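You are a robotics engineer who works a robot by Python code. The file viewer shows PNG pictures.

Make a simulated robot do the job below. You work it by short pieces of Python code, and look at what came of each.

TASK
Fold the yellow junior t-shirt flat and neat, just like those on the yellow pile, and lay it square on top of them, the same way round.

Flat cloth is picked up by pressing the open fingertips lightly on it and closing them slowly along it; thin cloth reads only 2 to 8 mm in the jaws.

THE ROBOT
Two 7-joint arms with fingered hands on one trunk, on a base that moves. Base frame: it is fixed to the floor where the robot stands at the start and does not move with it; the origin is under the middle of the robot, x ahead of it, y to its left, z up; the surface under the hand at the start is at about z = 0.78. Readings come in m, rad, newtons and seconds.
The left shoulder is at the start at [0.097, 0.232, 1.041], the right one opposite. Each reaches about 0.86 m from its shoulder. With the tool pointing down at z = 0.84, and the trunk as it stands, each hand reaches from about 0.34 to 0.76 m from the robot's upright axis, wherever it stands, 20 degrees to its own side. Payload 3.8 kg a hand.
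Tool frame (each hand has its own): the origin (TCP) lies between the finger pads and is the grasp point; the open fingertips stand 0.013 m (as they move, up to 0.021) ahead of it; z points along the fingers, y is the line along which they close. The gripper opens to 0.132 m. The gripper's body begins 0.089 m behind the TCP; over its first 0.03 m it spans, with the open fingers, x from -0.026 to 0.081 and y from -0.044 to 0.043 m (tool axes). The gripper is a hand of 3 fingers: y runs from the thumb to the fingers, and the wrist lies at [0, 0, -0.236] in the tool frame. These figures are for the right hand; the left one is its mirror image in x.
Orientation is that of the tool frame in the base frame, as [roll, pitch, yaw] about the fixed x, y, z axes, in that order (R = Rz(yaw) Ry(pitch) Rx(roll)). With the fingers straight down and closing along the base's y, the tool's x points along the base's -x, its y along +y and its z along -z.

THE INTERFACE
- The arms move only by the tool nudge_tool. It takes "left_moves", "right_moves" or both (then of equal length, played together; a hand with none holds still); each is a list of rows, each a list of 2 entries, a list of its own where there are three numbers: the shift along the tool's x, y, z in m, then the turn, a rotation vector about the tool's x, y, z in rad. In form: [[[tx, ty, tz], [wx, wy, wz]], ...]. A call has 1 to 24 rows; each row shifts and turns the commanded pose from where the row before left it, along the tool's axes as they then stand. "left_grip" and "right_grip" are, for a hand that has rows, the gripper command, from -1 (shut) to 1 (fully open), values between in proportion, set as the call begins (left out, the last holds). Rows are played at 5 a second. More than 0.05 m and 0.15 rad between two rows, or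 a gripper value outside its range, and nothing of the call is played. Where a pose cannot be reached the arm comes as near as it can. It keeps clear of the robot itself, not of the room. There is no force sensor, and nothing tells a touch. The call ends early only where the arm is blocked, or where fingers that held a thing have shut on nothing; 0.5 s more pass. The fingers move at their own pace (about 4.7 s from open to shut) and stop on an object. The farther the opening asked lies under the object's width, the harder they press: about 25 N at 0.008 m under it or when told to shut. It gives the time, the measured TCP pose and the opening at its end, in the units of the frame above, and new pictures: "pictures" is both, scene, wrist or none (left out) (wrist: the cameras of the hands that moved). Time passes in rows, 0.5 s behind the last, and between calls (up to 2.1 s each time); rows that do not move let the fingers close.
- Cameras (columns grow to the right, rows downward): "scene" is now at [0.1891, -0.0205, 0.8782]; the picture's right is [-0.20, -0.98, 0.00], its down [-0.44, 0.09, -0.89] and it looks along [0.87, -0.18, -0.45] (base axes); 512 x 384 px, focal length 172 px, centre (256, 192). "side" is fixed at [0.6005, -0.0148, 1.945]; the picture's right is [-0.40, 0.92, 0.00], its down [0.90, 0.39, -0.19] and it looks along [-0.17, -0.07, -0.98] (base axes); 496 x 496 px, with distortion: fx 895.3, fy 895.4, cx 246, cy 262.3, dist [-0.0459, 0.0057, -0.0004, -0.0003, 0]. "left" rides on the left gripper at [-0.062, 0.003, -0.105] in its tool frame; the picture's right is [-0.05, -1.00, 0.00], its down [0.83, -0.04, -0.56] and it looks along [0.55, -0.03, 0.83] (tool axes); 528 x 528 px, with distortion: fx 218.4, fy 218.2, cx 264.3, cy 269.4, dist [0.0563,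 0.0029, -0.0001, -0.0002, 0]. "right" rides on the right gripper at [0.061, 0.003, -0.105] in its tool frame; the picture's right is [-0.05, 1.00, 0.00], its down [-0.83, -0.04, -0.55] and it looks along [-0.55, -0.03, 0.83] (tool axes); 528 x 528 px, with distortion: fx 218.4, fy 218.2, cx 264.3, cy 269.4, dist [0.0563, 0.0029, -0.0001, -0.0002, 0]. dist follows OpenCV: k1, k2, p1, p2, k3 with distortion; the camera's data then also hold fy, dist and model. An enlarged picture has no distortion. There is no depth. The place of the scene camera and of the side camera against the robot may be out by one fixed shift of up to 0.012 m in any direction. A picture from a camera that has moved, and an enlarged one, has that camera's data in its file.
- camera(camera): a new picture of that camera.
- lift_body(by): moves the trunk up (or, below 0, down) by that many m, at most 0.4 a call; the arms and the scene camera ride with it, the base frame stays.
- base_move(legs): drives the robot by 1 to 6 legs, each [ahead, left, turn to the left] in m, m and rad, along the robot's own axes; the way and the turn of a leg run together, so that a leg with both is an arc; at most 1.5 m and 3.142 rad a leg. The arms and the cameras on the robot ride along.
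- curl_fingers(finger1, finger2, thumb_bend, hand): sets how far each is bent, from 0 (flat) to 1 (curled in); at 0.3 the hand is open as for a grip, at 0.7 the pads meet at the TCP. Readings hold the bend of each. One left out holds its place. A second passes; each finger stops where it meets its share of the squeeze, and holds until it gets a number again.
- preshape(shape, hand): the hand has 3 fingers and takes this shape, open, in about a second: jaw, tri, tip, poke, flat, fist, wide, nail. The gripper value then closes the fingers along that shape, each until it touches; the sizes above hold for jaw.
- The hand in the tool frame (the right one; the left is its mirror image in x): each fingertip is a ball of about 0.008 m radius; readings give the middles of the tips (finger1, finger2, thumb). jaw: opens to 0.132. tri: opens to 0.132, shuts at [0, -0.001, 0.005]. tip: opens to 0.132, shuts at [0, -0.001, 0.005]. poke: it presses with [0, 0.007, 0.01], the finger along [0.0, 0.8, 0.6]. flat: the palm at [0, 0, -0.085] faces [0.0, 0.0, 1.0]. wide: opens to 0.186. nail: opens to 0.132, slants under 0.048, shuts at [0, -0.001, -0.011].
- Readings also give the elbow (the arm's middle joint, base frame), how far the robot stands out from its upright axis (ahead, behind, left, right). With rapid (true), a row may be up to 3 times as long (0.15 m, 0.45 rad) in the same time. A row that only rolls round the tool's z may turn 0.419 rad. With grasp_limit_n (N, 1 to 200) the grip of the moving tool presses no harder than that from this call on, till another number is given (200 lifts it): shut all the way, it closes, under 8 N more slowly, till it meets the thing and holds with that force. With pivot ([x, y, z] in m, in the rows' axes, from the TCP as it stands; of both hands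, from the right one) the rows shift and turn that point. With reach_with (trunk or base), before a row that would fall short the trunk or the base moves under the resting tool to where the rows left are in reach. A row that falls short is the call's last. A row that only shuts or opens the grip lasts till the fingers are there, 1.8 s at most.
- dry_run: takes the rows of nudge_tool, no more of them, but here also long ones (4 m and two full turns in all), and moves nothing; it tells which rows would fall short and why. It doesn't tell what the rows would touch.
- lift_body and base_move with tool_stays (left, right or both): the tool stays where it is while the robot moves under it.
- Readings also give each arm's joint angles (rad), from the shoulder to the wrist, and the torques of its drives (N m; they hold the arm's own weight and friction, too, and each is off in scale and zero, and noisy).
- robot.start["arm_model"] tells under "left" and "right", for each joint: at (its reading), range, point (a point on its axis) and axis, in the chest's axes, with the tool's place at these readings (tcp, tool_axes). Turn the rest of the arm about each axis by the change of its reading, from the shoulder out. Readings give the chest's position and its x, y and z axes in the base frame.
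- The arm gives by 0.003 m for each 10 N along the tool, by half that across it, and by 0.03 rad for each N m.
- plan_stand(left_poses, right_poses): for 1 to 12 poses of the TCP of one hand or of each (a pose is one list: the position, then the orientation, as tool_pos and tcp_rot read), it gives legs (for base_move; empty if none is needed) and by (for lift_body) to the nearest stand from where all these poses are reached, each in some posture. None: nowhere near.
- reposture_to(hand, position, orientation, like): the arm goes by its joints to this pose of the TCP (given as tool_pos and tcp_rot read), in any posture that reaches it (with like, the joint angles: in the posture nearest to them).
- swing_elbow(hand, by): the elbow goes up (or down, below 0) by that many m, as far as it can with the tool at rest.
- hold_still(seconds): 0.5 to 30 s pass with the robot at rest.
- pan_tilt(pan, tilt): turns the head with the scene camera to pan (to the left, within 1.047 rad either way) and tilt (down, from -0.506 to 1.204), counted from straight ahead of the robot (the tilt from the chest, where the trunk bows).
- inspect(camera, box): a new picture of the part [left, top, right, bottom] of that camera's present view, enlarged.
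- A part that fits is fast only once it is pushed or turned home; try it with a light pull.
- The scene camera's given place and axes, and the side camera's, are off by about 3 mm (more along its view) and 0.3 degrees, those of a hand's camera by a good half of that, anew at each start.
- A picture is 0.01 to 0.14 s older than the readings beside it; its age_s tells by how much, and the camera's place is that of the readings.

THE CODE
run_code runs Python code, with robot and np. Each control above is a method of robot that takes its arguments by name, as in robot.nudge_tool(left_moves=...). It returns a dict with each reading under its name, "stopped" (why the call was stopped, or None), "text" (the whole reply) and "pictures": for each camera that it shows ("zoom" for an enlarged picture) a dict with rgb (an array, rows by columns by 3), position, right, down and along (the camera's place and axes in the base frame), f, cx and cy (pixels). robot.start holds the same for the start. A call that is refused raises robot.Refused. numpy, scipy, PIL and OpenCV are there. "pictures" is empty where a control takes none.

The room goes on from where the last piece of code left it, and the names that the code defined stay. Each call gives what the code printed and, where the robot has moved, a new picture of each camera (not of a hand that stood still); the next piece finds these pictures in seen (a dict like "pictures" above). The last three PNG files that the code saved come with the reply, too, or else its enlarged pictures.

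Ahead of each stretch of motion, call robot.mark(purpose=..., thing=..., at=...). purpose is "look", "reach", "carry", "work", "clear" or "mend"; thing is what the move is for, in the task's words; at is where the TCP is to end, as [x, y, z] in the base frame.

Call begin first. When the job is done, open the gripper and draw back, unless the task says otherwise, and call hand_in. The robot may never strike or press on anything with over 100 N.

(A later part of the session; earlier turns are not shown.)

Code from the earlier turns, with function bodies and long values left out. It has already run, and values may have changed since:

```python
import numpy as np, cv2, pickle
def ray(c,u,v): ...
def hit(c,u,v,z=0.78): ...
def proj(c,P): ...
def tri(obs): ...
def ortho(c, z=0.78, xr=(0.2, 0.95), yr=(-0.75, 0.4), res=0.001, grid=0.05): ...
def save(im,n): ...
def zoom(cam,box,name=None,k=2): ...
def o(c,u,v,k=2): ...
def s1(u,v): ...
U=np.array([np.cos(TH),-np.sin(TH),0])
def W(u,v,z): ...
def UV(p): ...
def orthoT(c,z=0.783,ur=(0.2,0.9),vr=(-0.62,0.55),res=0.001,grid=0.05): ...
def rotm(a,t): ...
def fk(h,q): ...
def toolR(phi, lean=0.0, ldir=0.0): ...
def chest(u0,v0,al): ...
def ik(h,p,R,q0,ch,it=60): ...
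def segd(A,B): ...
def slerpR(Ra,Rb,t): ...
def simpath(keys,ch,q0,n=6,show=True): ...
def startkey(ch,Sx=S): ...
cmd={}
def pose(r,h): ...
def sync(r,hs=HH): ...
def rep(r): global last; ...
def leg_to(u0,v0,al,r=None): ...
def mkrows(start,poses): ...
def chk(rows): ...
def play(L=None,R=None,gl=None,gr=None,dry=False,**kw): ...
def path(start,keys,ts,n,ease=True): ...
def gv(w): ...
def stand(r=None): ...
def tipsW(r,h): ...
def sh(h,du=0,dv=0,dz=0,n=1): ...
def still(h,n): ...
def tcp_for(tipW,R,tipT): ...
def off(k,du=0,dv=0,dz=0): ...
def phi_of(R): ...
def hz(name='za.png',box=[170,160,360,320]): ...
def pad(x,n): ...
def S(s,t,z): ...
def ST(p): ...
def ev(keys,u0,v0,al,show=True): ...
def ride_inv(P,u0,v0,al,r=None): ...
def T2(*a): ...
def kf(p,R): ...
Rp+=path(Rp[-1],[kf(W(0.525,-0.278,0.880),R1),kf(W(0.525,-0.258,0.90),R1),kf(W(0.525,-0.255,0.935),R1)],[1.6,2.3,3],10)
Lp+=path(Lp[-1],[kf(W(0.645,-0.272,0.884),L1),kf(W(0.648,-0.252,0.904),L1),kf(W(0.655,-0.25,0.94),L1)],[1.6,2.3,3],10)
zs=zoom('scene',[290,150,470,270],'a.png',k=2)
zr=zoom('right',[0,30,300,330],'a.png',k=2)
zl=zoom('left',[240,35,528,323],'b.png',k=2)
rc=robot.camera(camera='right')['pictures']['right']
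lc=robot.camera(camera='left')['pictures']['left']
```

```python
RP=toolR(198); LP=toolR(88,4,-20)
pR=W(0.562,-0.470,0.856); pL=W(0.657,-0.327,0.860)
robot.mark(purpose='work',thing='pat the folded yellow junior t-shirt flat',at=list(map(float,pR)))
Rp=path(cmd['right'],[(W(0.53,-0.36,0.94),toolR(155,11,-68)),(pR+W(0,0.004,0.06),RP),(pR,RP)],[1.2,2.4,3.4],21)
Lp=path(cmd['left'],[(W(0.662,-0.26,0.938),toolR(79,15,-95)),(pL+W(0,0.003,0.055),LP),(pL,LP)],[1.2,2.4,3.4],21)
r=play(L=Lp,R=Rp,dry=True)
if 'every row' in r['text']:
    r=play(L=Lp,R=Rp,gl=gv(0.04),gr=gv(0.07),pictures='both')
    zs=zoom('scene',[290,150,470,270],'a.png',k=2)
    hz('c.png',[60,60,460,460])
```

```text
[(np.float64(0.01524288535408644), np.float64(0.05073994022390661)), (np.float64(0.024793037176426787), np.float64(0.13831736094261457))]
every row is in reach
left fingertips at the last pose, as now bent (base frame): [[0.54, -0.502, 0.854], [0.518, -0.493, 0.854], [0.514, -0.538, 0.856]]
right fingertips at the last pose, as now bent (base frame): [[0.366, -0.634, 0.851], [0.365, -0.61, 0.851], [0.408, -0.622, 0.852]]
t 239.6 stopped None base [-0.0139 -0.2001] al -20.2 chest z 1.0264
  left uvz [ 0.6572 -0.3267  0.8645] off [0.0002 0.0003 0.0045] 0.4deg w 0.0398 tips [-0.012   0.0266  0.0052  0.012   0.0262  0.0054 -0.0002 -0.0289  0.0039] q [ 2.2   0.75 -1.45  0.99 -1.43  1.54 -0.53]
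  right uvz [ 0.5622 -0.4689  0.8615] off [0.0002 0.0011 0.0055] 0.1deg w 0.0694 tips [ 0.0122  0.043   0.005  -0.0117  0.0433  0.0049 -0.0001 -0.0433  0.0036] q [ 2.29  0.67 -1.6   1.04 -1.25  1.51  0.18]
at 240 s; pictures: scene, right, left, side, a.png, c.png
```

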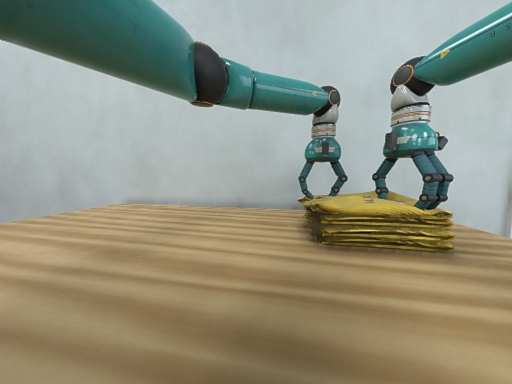

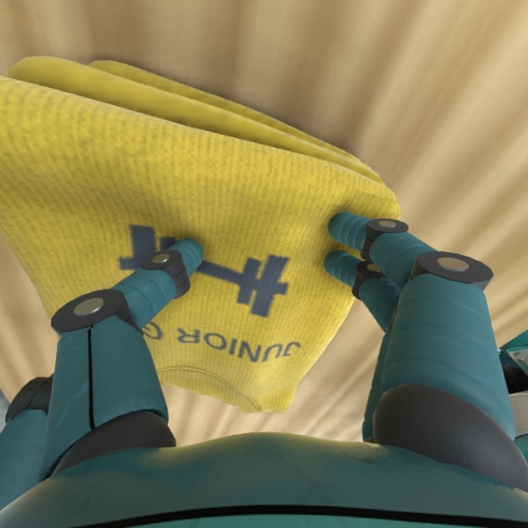

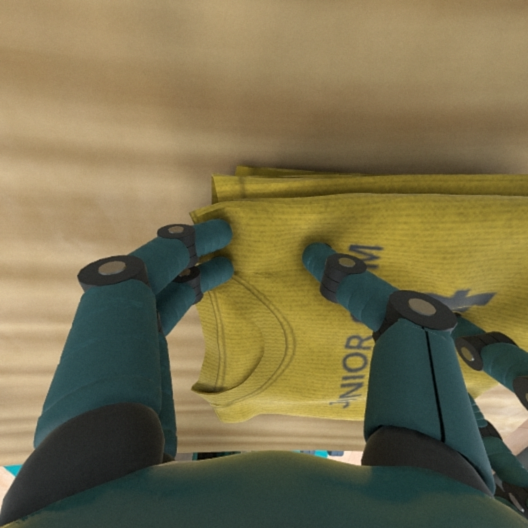

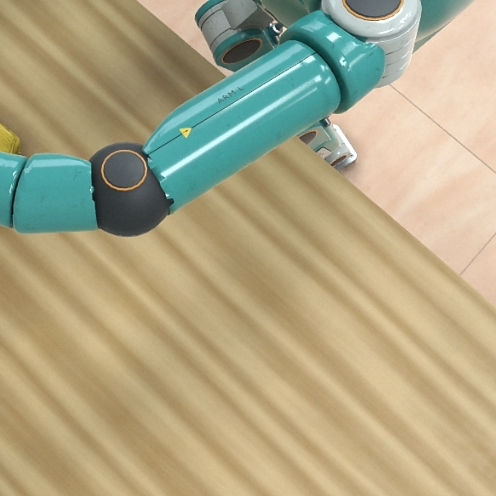

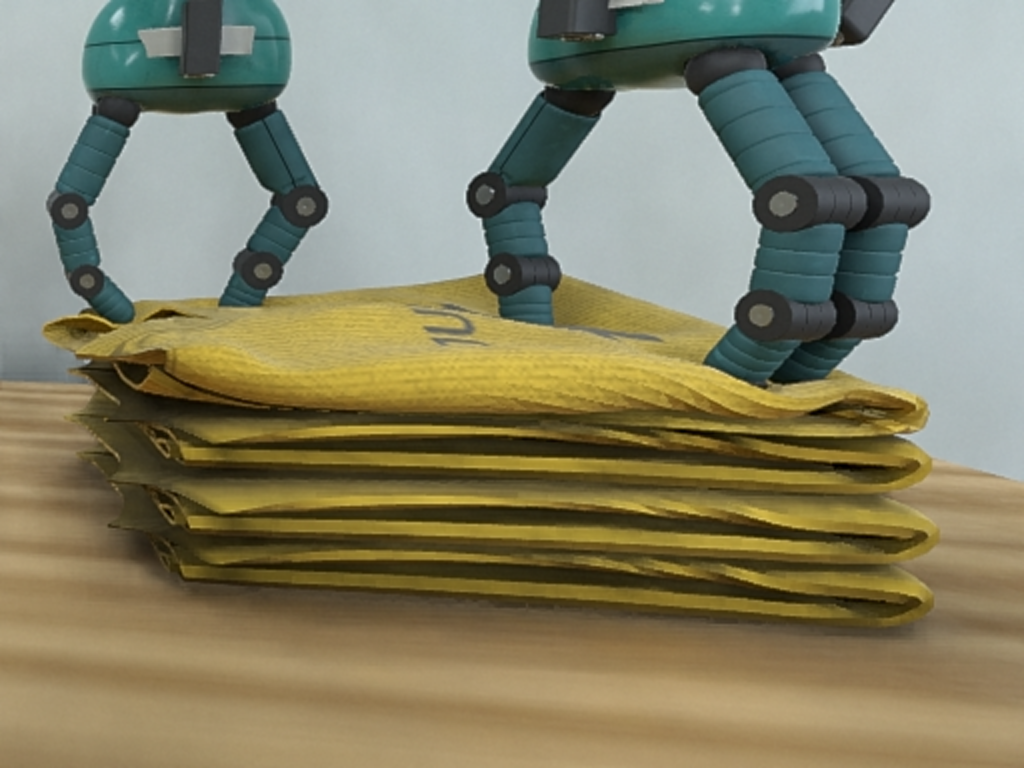

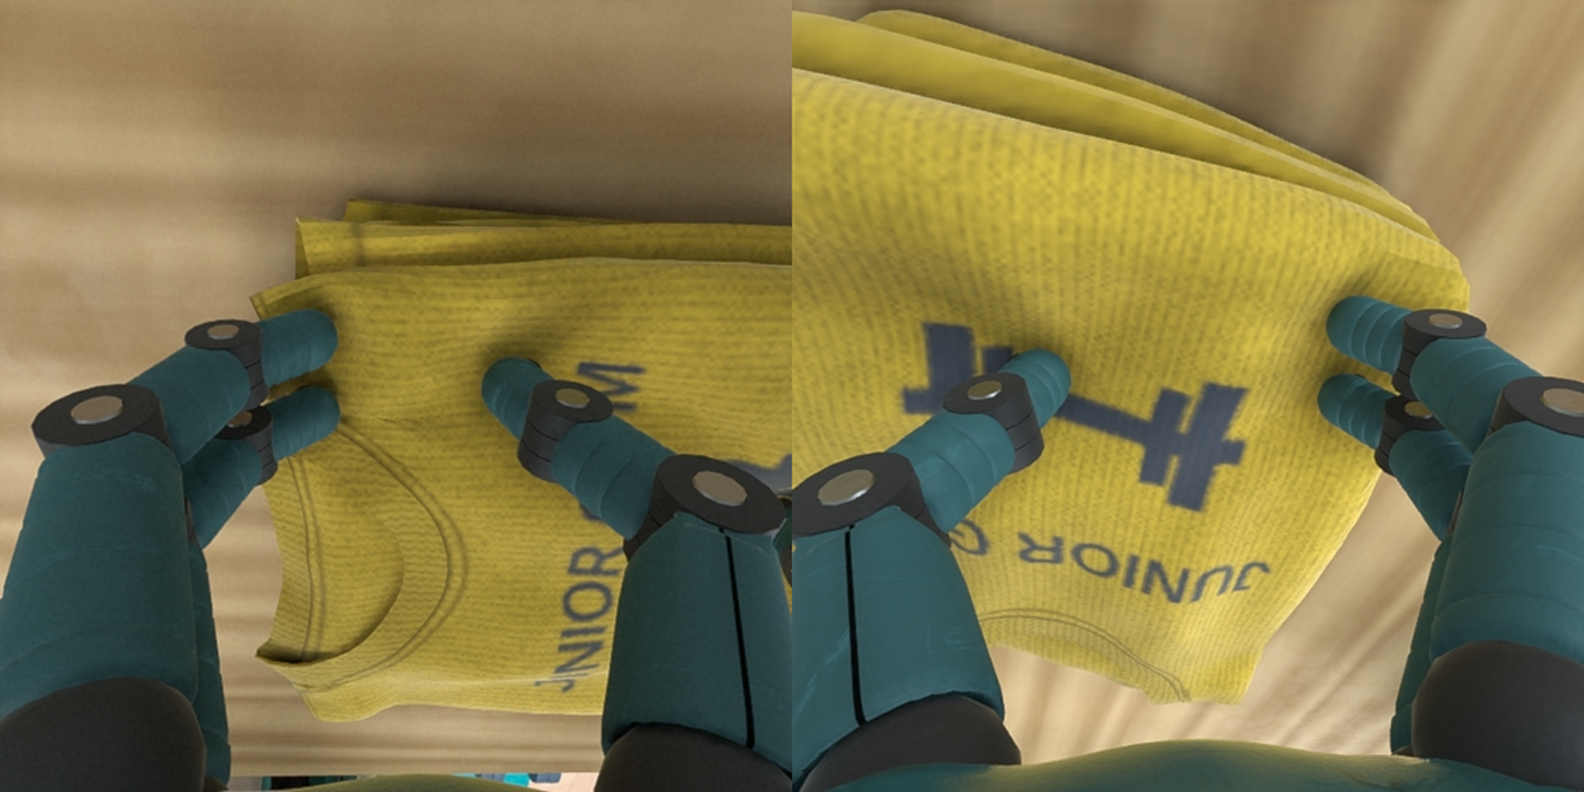

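```python
Rp=path(cmd['right'],[(pR+W(0,0,0.03),RP),(W(0.585,-0.48,0.925),toolR(192,4,0))],[1,2],6)
Lp=path(cmd['left'],[(pL+W(0,0,0.03),LP),(W(0.645,-0.31,0.93),LP)],[1,2],6)
r=play(L=Lp,R=Rp,pictures='both')
zs=zoom('scene',[290,150,470,270],'a.png',k=2)
hz('c.png',[60,60,460,460])
rc=robot.camera(camera='right')['pictures']['right']; lc=robot.camera(camera='left')['pictures']['left']
save(np.concatenate([orthoT(c,0.862,(0.44,0.76),(-0.58,-0.24),0.0005,0.02) for c in (lc,rc)],1),'b.png')
```

```text
t 241.5 stopped None base [-0.0139 -0.2001] al -20.2 chest z 1.0261
  left uvz [ 0.6452 -0.3097  0.9304] off [0.0002 0.0003 0.0004] 0.2deg w 0.0403 tips [-0.0115  0.028   0.0053  0.0121  0.0283  0.0046 -0.0002 -0.0289  0.0039] q [ 2.29  0.82 -1.42  1.06 -1.39  1.66 -0.51]
  right uvz [ 0.5845 -0.4788  0.9257] off [-0.0005  0.0012  0.0007] 0.2deg w 0.0703 tips [ 0.0122  0.0433  0.0052 -0.0117  0.0433  0.0049 -0.0001 -0.0433  0.0036] q [ 2.38  0.65 -1.57  0.91 -1.24  1.57  0.2 ]
at 242 s; pictures: scene, right, left, side, a.png, c.png, b.png
```

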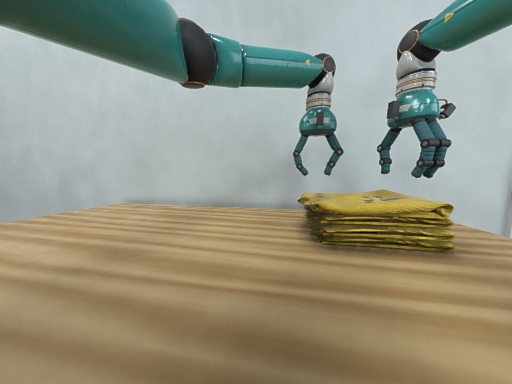

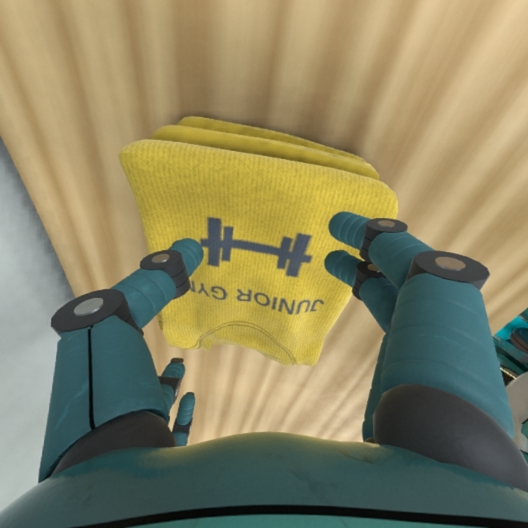

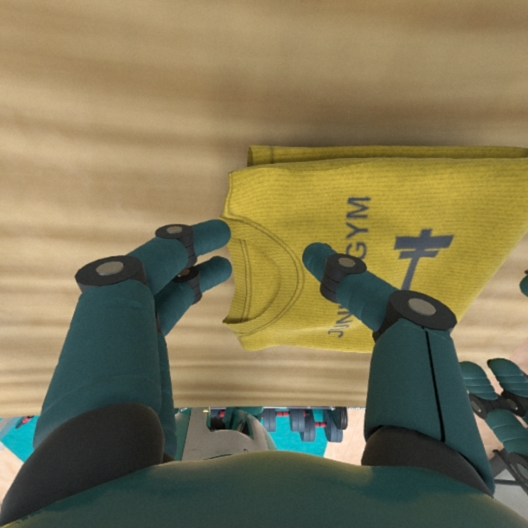

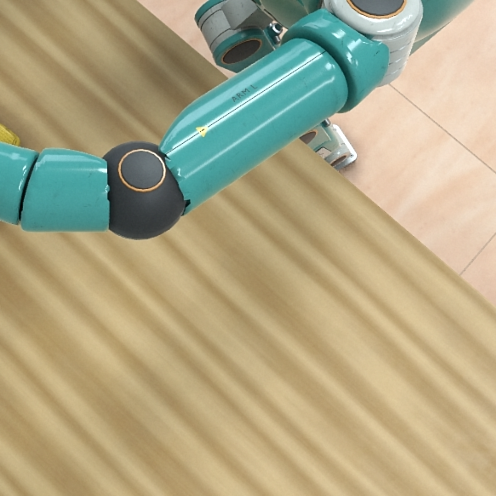

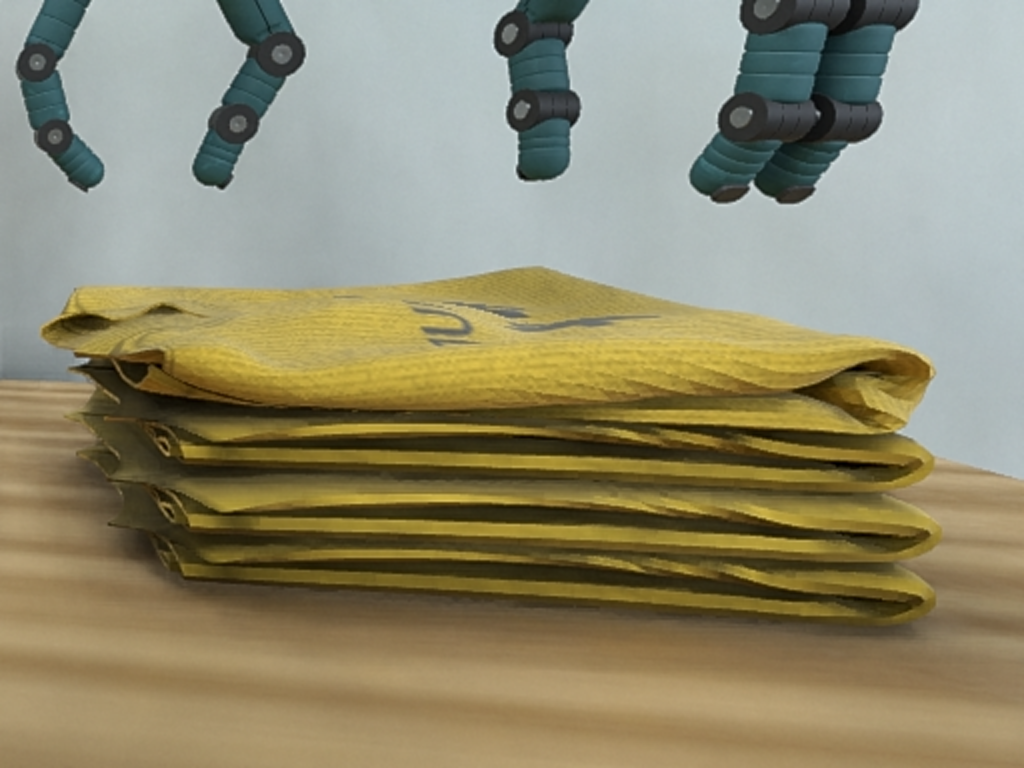

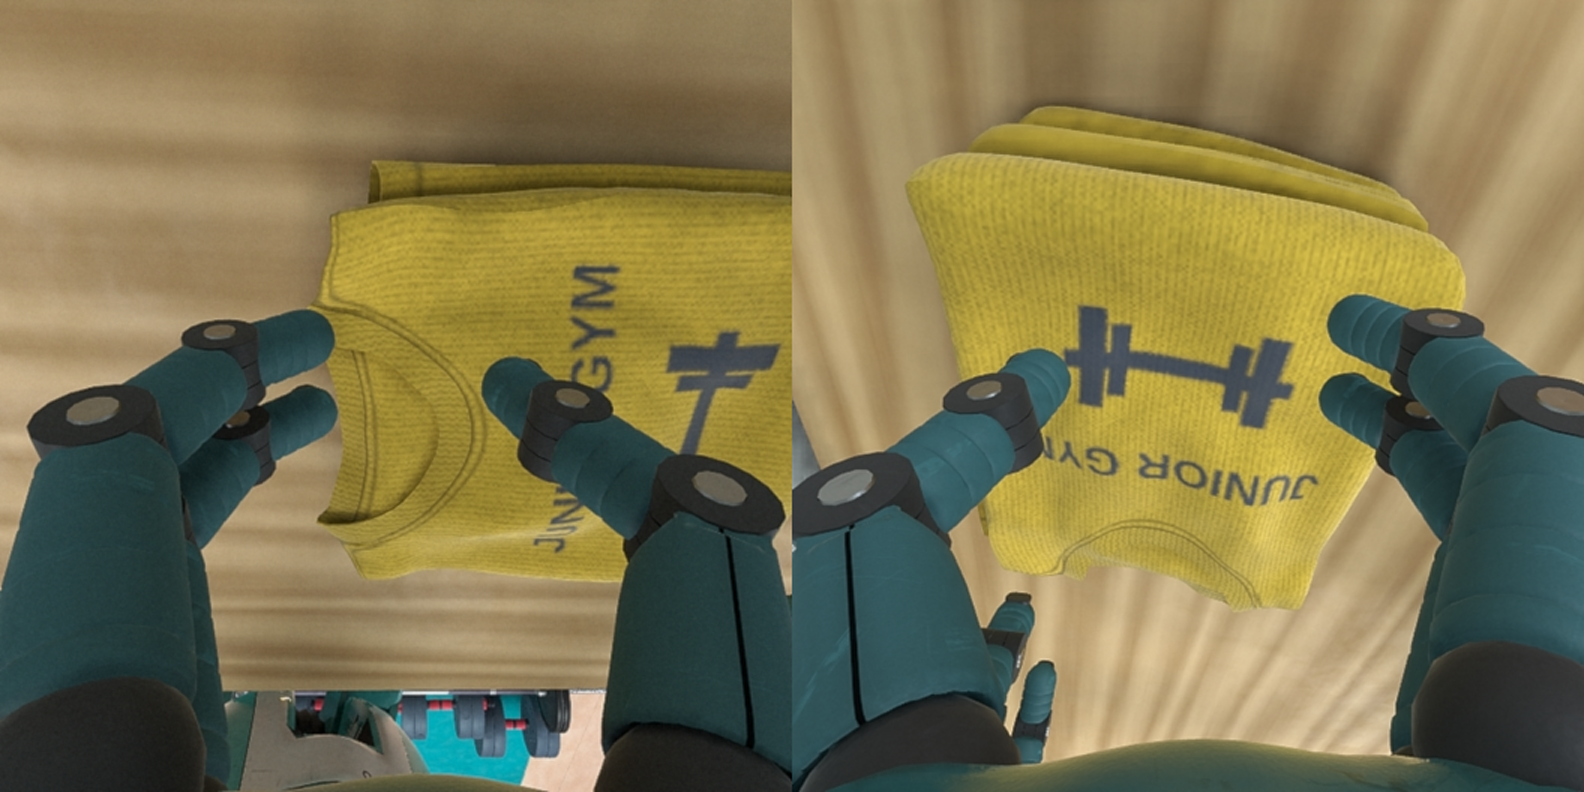

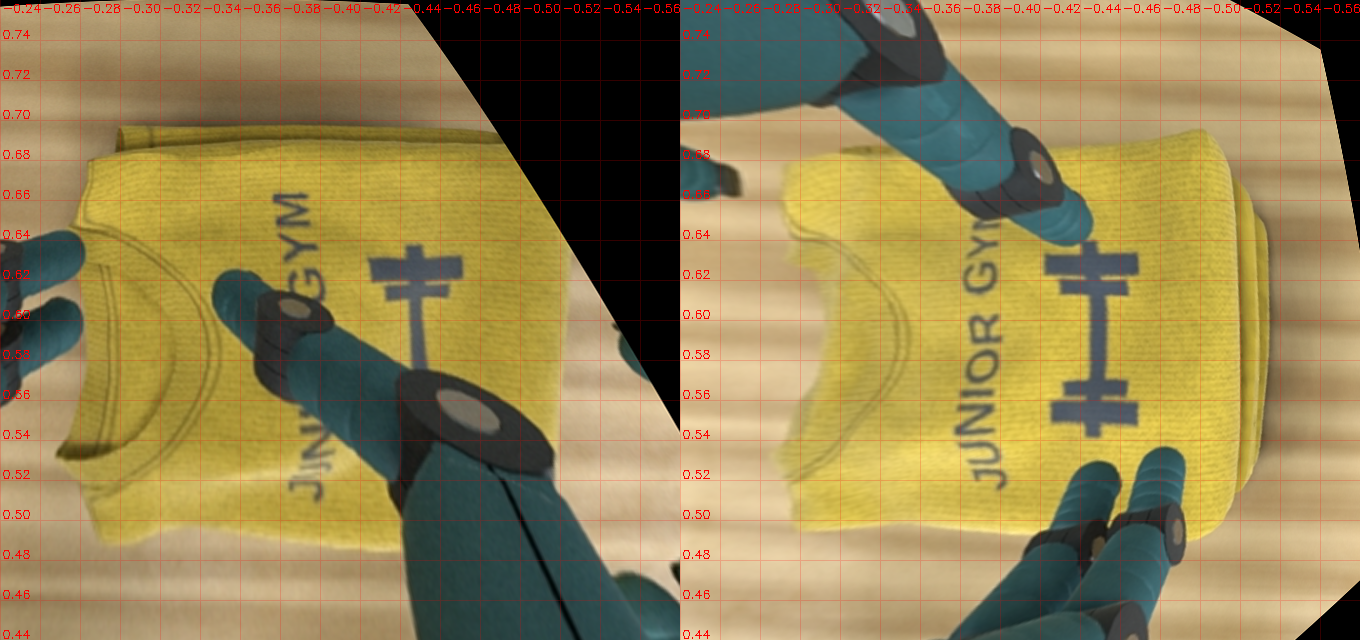

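```python
RP2=toolR(185,20,0); LP2=toolR(90)
pR=W(0.672,-0.491,0.857); pL=W(0.517,-0.365,0.861)
robot.mark(purpose='work',thing='pat the folded yellow junior t-shirt flat',at=list(map(float,pR)))
Rp=path(cmd['right'],[(W(0.64,-0.488,0.925),toolR(188,15,0)),(pR+W(-0.003,0,0.04),RP2),(pR,RP2)],[1,1.9,2.9],14)
Lp=path(cmd['left'],[(W(0.565,-0.34,0.93),toolR(89,1,-20)),(pL+W(0.002,0,0.04),LP2),(pL,LP2)],[1,1.9,2.9],14)
r=play(L=Lp,R=Rp,dry=True)
if 'every row' in r['text']:
    r=play(L=Lp,R=Rp,gl=gv(0.07),gr=gv(0.013),pictures='both')
    zs=zoom('scene',[290,150,470,270],'a.png',k=2)
    hz('c.png',[60,60,460,460])
```

```text
[(np.float64(0.02155165265198322), np.float64(0.01330313507776784)), (np.float64(0.013440355882100002), np.float64(0.04923129751982978))]
every row is in reach
left fingertips at the last pose, as now bent (base frame): [[0.397, -0.486, 0.856], [0.374, -0.479, 0.856], [0.367, -0.537, 0.857]]
right fingertips at the last pose, as now bent (base frame): [[0.444, -0.68, 0.837], [0.449, -0.656, 0.837], [0.526, -0.686, 0.868]]
t 244.8 stopped None base [-0.0139 -0.2001] al -20.2 chest z 1.0257
  left uvz [ 0.518  -0.3655  0.8641] off [ 0.001  -0.0005  0.0031] 0.5deg w 0.0689 tips [-0.0122  0.0428  0.0042  0.0119  0.0427  0.0048  0.0003 -0.0435  0.0042] q [ 2.24  0.77 -1.44  1.45 -1.36  1.54 -0.05]
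  right uvz [ 0.6708 -0.4903  0.8613] off [-0.0012  0.0007  0.0043] 0.3deg w 0.0134 tips [ 0.012   0.0105  0.004  -0.0127  0.0117  0.0039  0.0004 -0.0164  0.0038] q [ 2.25  0.58 -1.59  0.8  -1.4   1.2   0.28]
at 246 s; pictures: scene, right, left, side, a.png, c.png
```

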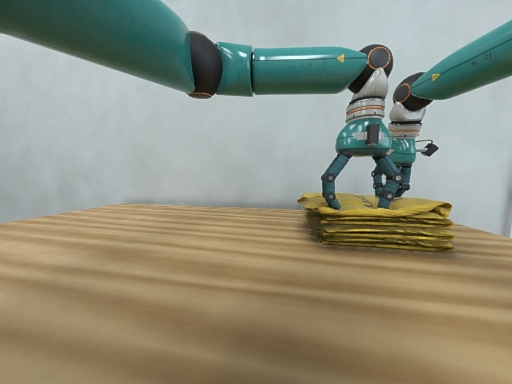

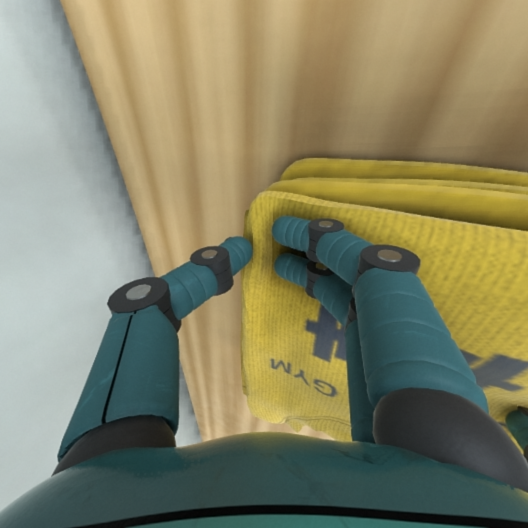

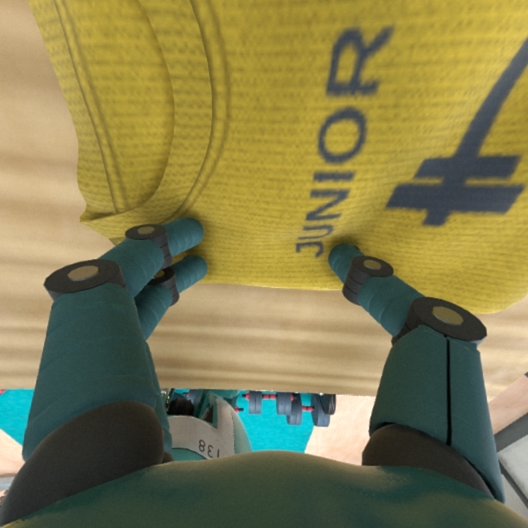

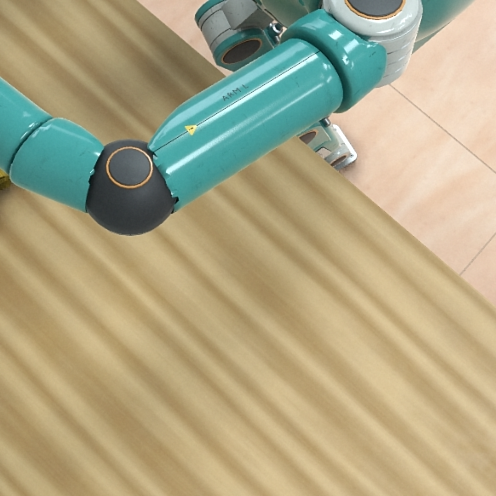

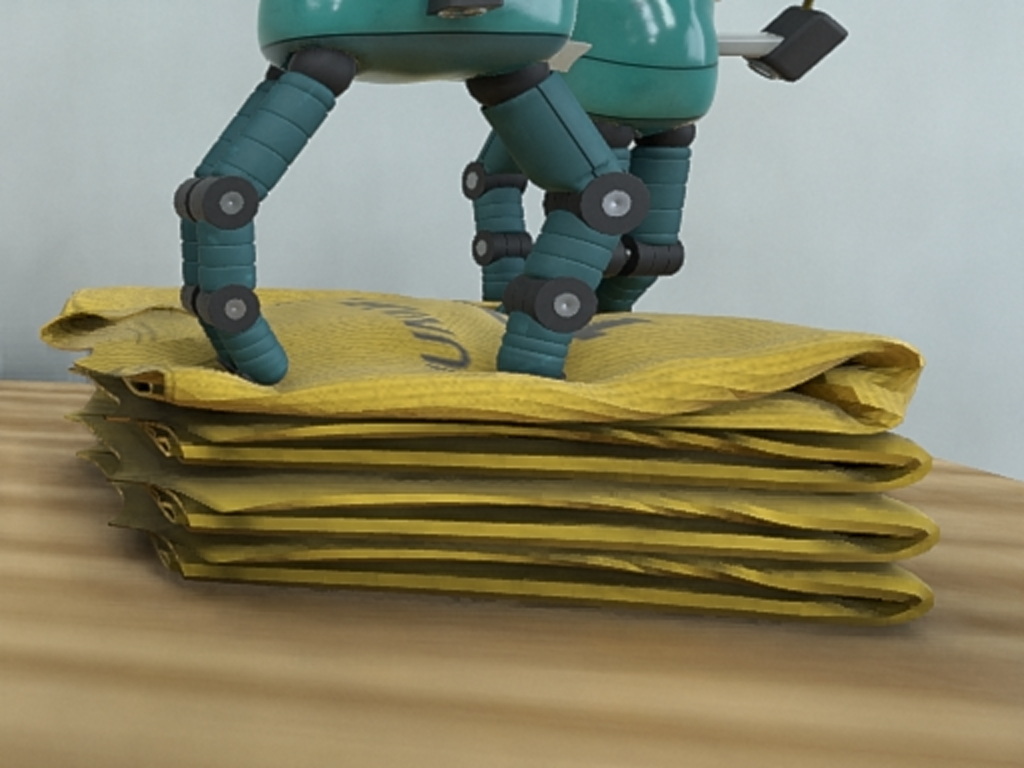

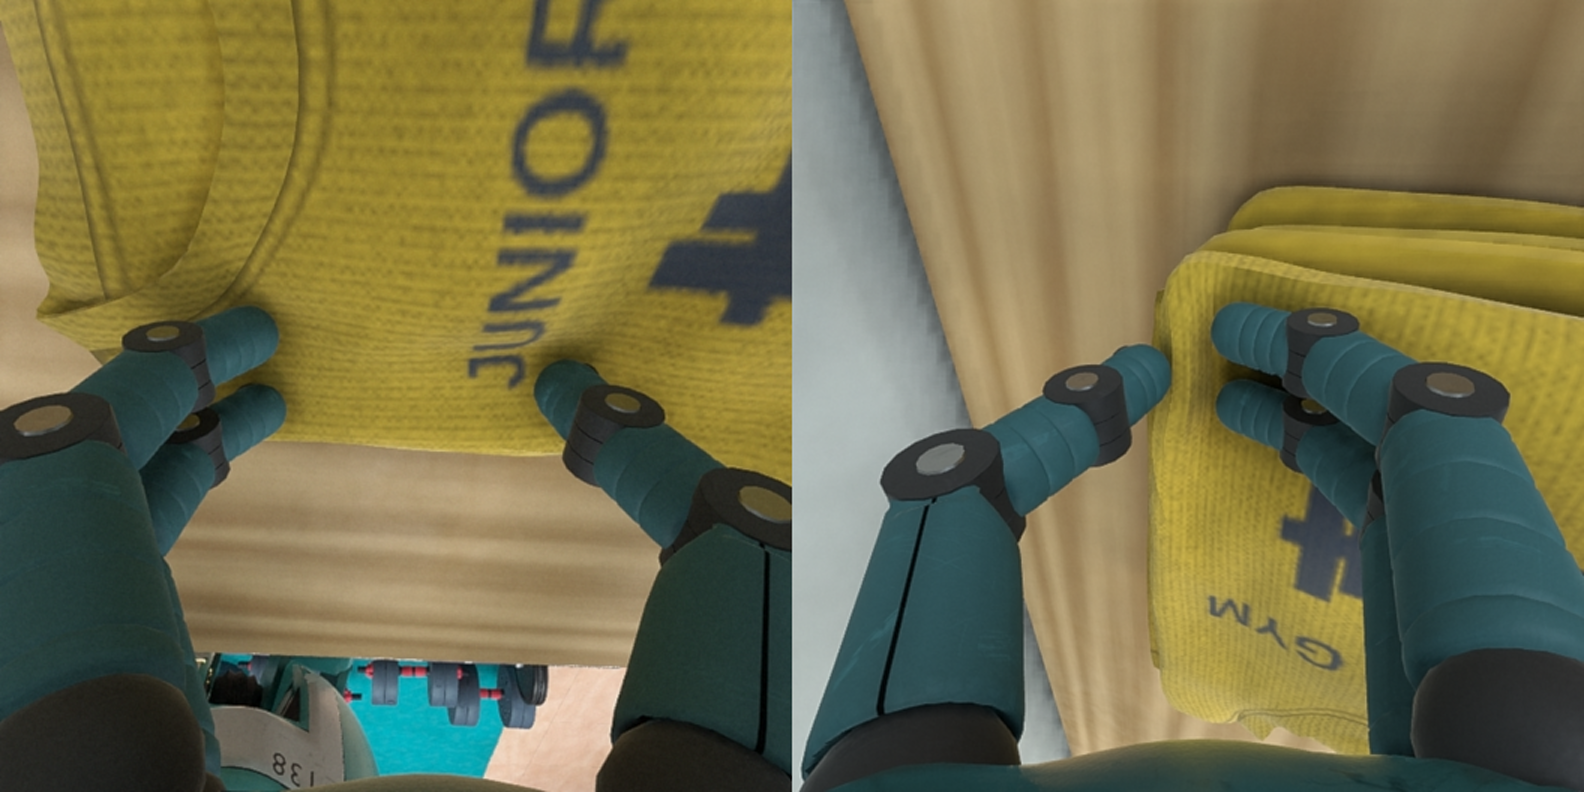

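```python
eR=W(0.60,-0.50,0.96); eL=W(0.53,-0.30,0.965)
robot.mark(purpose='clear',thing='yellow junior t-shirt on the yellow pile',at=list(map(float,eR)))
Rp=path(cmd['right'],[(pR+W(0.001,0,0.035),RP2),(pR+W(-0.015,-0.002,0.07),toolR(185,18,0)),(eR,toolR(185,8,0))],[1,1.7,2.8],10)
Lp=path(cmd['left'],[(pL+W(0,0,0.035),LP2),(pL+W(0.003,0.015,0.07),LP2),(eL,LP2)],[1,1.7,2.8],10)
r=play(L=Lp,R=Rp,pictures='both')
zs=zoom('scene',[290,150,470,270],'a.png',k=2)
zl=zoom('left',[170,60,528,400]); zr=zoom('right',[130,120,410,400])
save(cv2.resize(np.concatenate([zl['rgb'],zr['rgb']],1),None,fx=1.5,fy=1.5,interpolation=cv2.INTER_CUBIC),'c.png')
rc=robot.camera(camera='right')['pictures']['right']; lc=robot.camera(camera='left')['pictures']['left']
save(np.concatenate([orthoT(c,0.858,(0.44,0.76),(-0.58,-0.24),0.0005,0.02) for c in (lc,rc)],1),'b.png')
```

```text
t 248.0 stopped None base [-0.0139 -0.2001] al -20.2 chest z 1.0255
  left uvz [ 0.5303 -0.2999  0.9654] off [0.0003 0.0001 0.0004] 0.3deg w 0.07 tips [-0.0122  0.0428  0.0042  0.0119  0.0427  0.0048  0.0004 -0.045   0.0042] q [ 2.35  0.96 -1.35  1.5  -1.25  1.73 -0.12]
  right uvz [ 0.6004 -0.4999  0.9594] off [ 0.0004  0.0001 -0.0006] 0.3deg w 0.0129 tips [ 0.0127  0.0146  0.0055 -0.0116  0.0146  0.0055  0.0004 -0.0164  0.0038] q [ 2.41  0.67 -1.54  0.84 -1.28  1.57  0.26]
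at 248 s; pictures: scene, right, left, side, a.png, c.png, b.png
```

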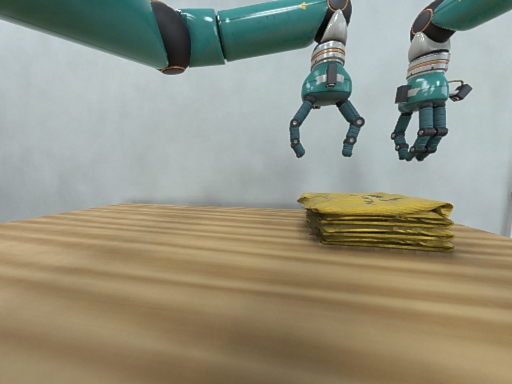

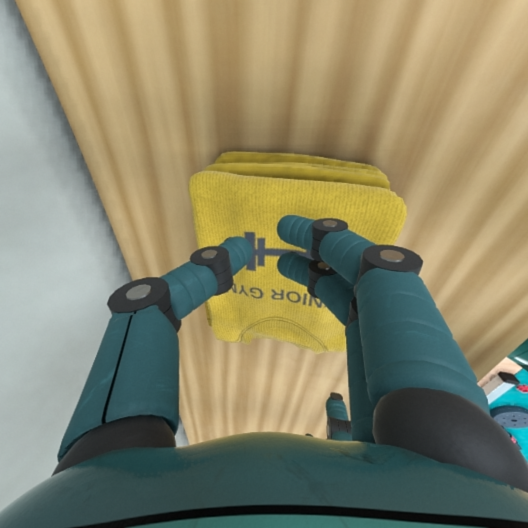

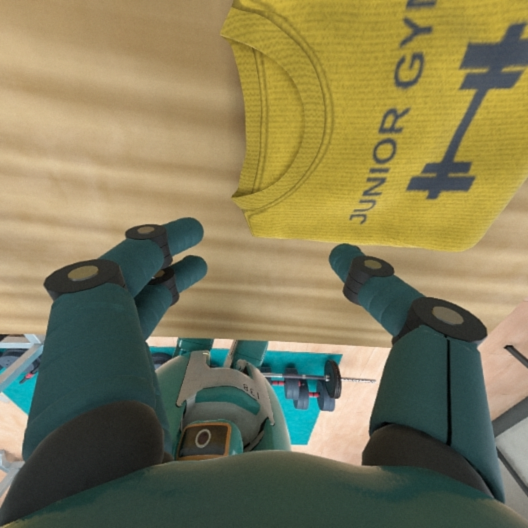

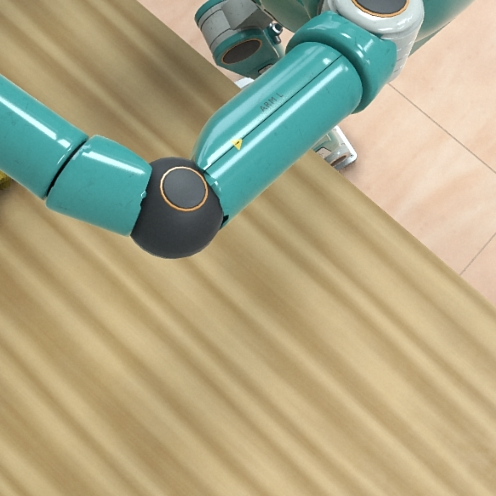

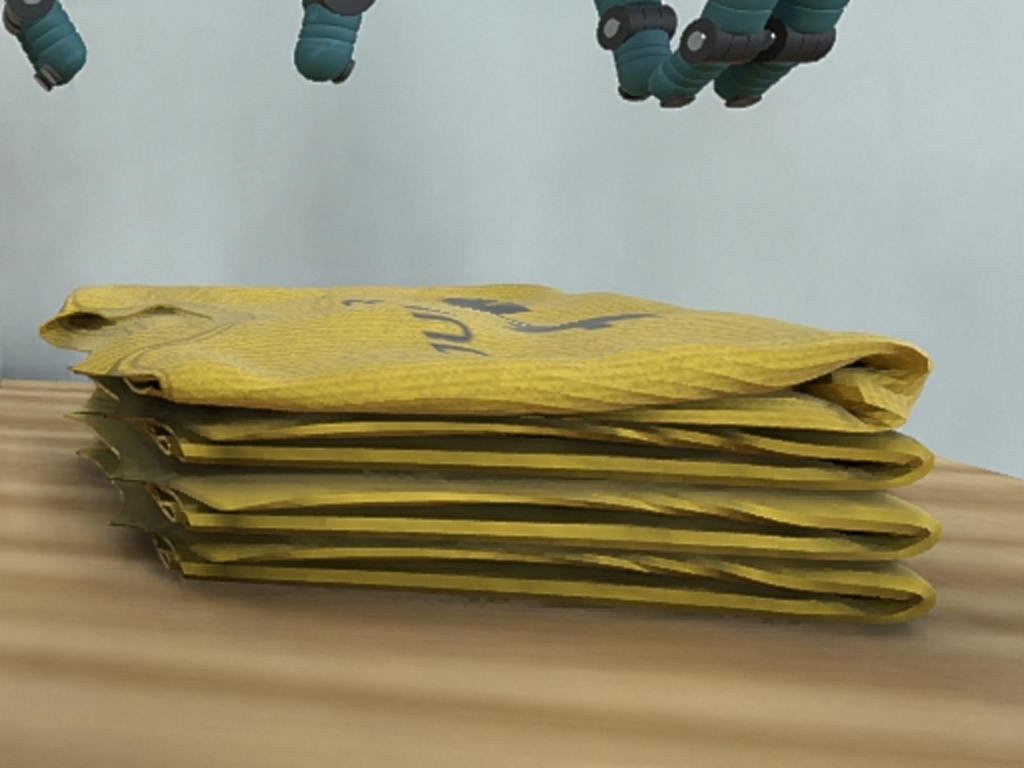

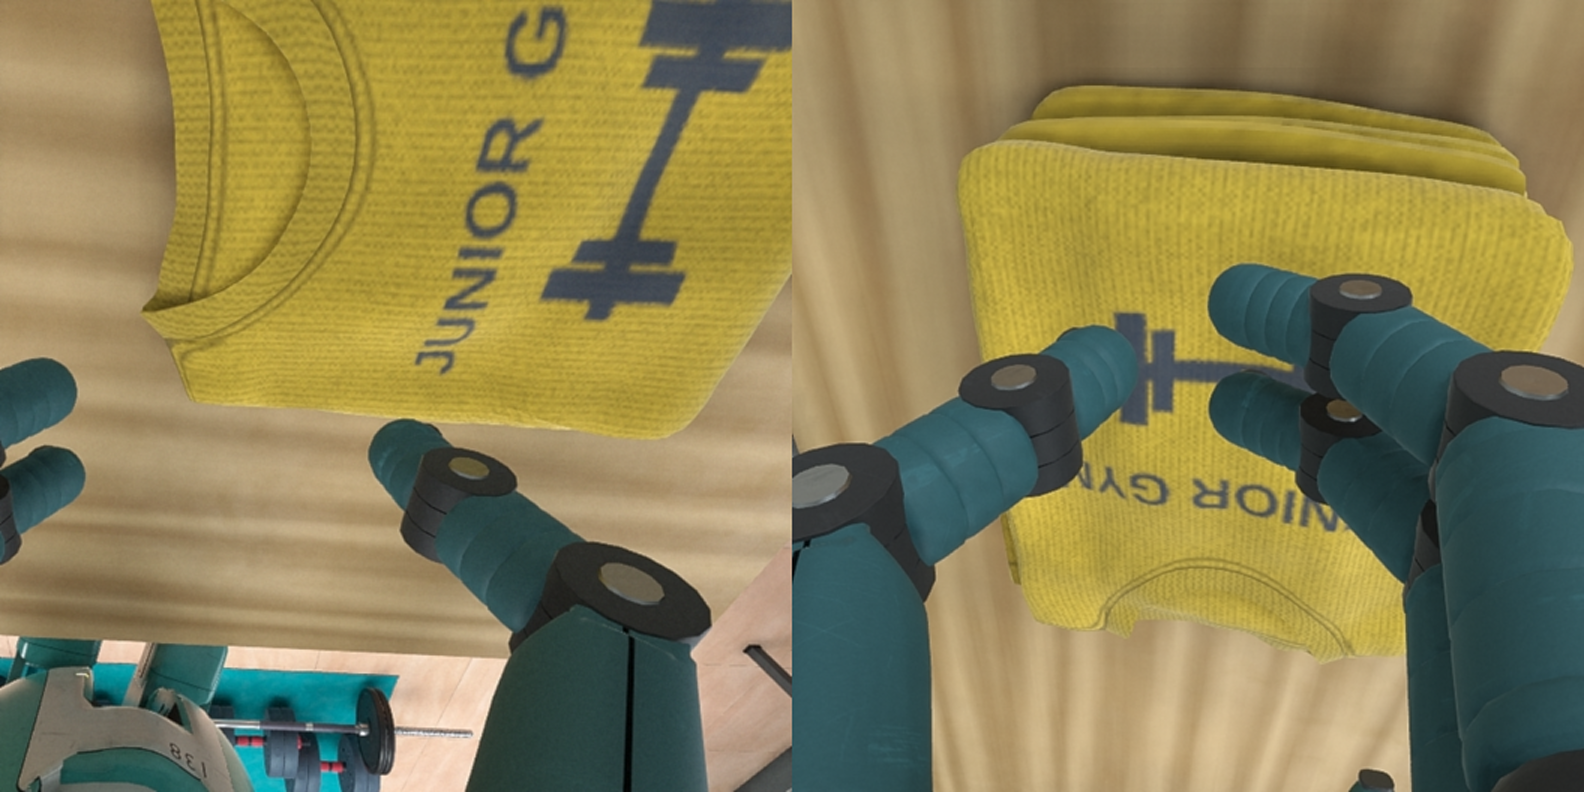

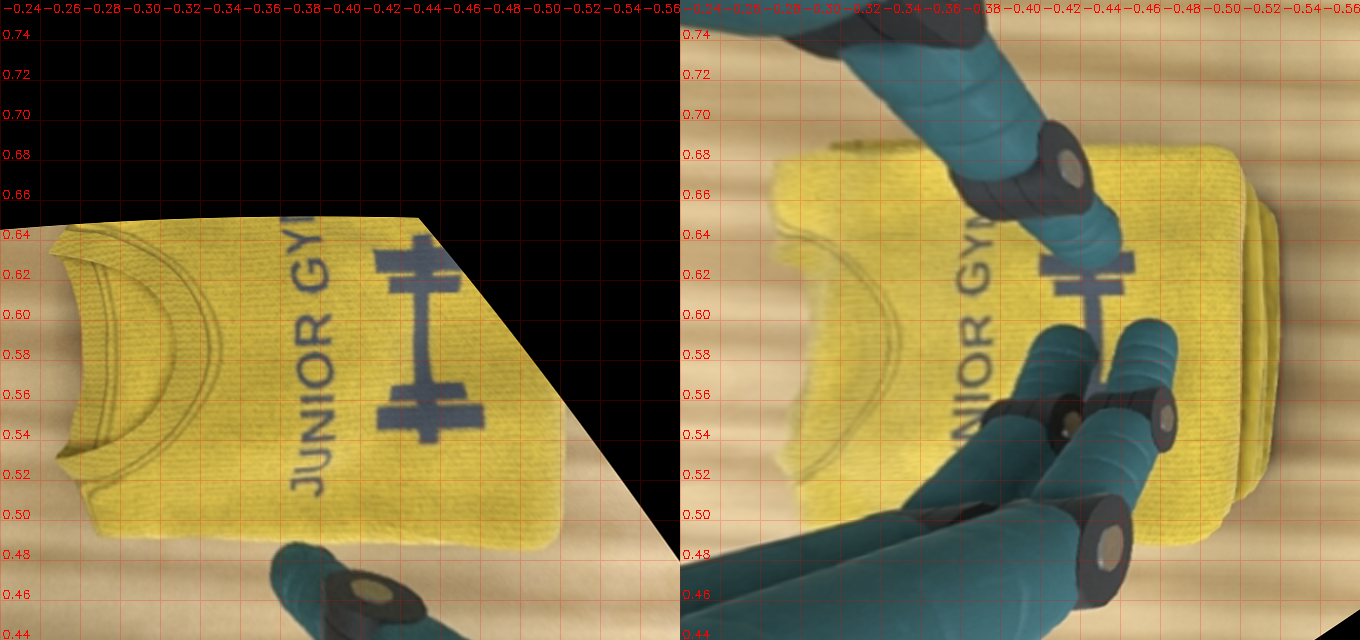

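```python
eR=W(0.40,-0.56,0.97); eL=W(0.43,-0.12,0.975)
robot.mark(purpose='clear',thing='yellow junior t-shirt on the yellow pile',at=list(map(float,eR)))
Rp=path(cmd['right'],[(eR,toolR(185,8,0))],[1],14); Lp=path(cmd['left'],[(eL,toolR(90,8,-20))],[1],14)
r=play(L=Lp,R=Rp,dry=True)
if 'every row' in r['text']:
    r=play(L=Lp,R=Rp,gl=1,gr=1,pictures='both')
    zs=zoom('scene',[290,150,470,270],'a.png',k=2)
    sd=robot.camera(camera='side')['pictures']['side']
    save(orthoT(zoom('side',[0,100,120,220]),0.85,(0.46,0.60),(-0.36,-0.22),0.0002,0.01),'b.png')
    for (x,y,u_) in [(880,338,0.505),(600,358,0.505),(300,287,0.67),(520,285,0.68),(700,437,0.5)]:
        d=ray(zs,x/2,y/2); p=np.array(zs['position']); print((x,y),np.round(UV(p+d*(u_-p@U)/(d@U)),3))
```

```text
[(np.float64(0.018831155049836637), np.float64(0.012754100909999172)), (np.float64(0.019095156085698273), np.float64(2.774365099495471e-17))]
every row is in reach
left fingertips at the last pose, as now bent (base frame): [[0.396, -0.213, 0.969], [0.373, -0.206, 0.966], [0.356, -0.293, 0.973]]
right fingertips at the last pose, as now bent (base frame): [[0.188, -0.665, 0.962], [0.194, -0.642, 0.961], [0.22, -0.66, 0.968]]
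t 251.3 stopped None base [-0.0139 -0.2   ] al -20.2 chest z 1.0257
  left uvz [ 0.4299 -0.1203  0.9749] off [-0.0001 -0.0003 -0.0001] 0.5deg w 0.1316 tips [-0.0118  0.0743  0.0047  0.0125  0.0729  0.0054  0.0007 -0.0748  0.0038] q [ 2.39  1.62 -1.24  2.3  -1.13  1.67  0.04]
  right uvz [ 0.3998 -0.5589  0.9695] off [-0.0002  0.0011 -0.0005] 0.2deg w 0.1316 tips [ 0.0116  0.0736  0.0059 -0.0117  0.0736  0.0045 -0.0004 -0.0745  0.0042] q [ 2.5   1.36 -1.56  1.87 -1.21  1.52  0.59]
(880, 338) [ 0.505 -0.491  0.869]
(600, 358) [ 0.505 -0.416  0.861]
(300, 287) [ 0.67  -0.383  0.865]
(520, 285) [ 0.68  -0.484  0.867]
(700, 437) [ 0.5   -0.442  0.838]
at 251 s; pictures: scene, right, left, side, a.png, b.png
```

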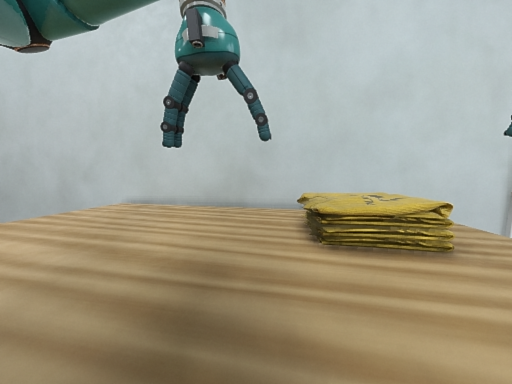

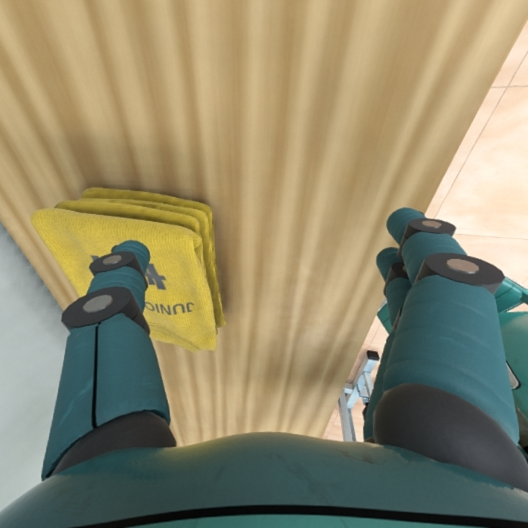

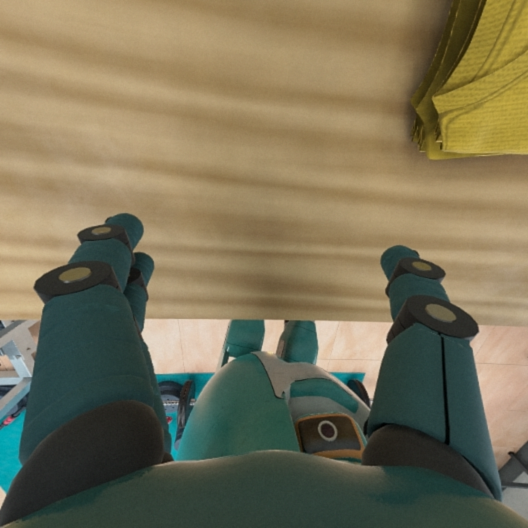

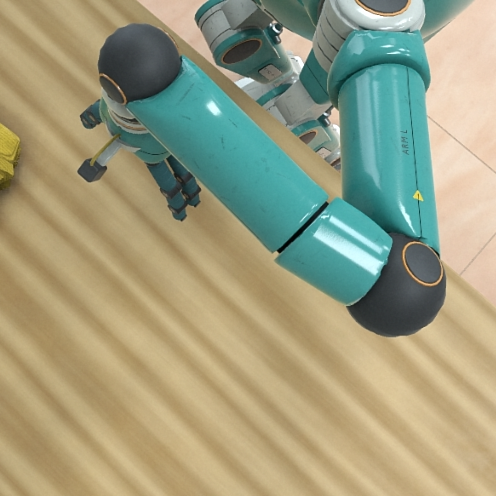

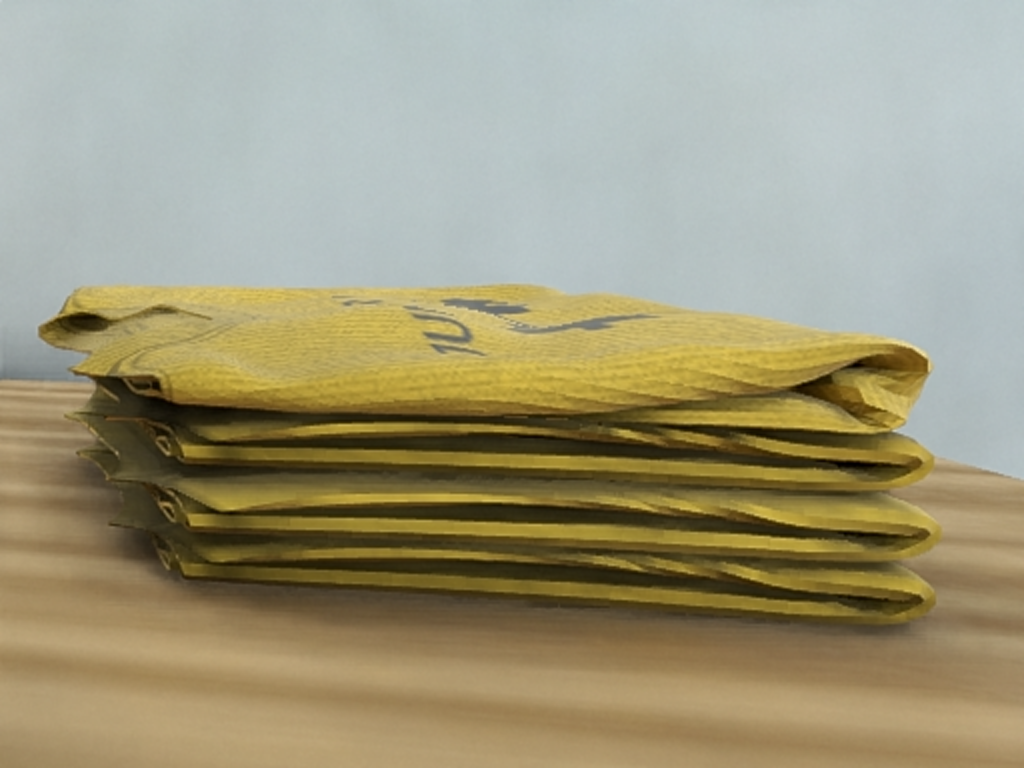

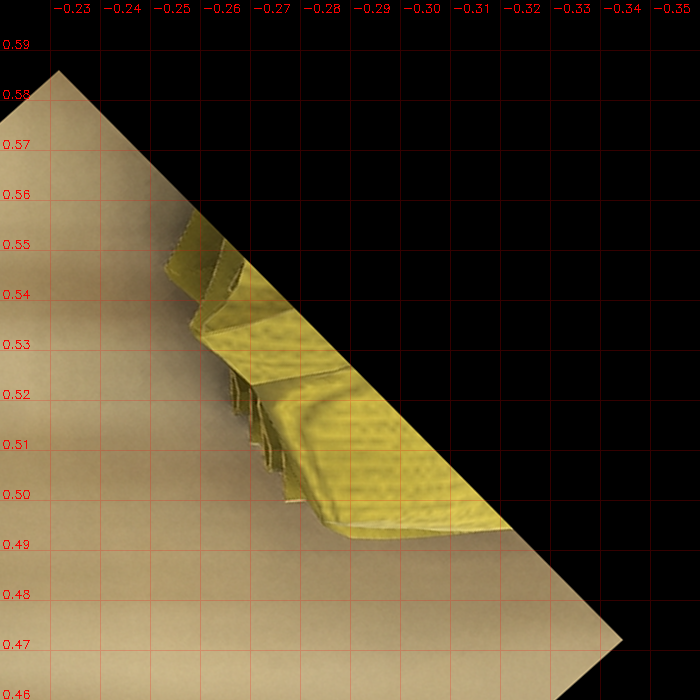

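Request:
hand_in()

```text
Handed in.
```

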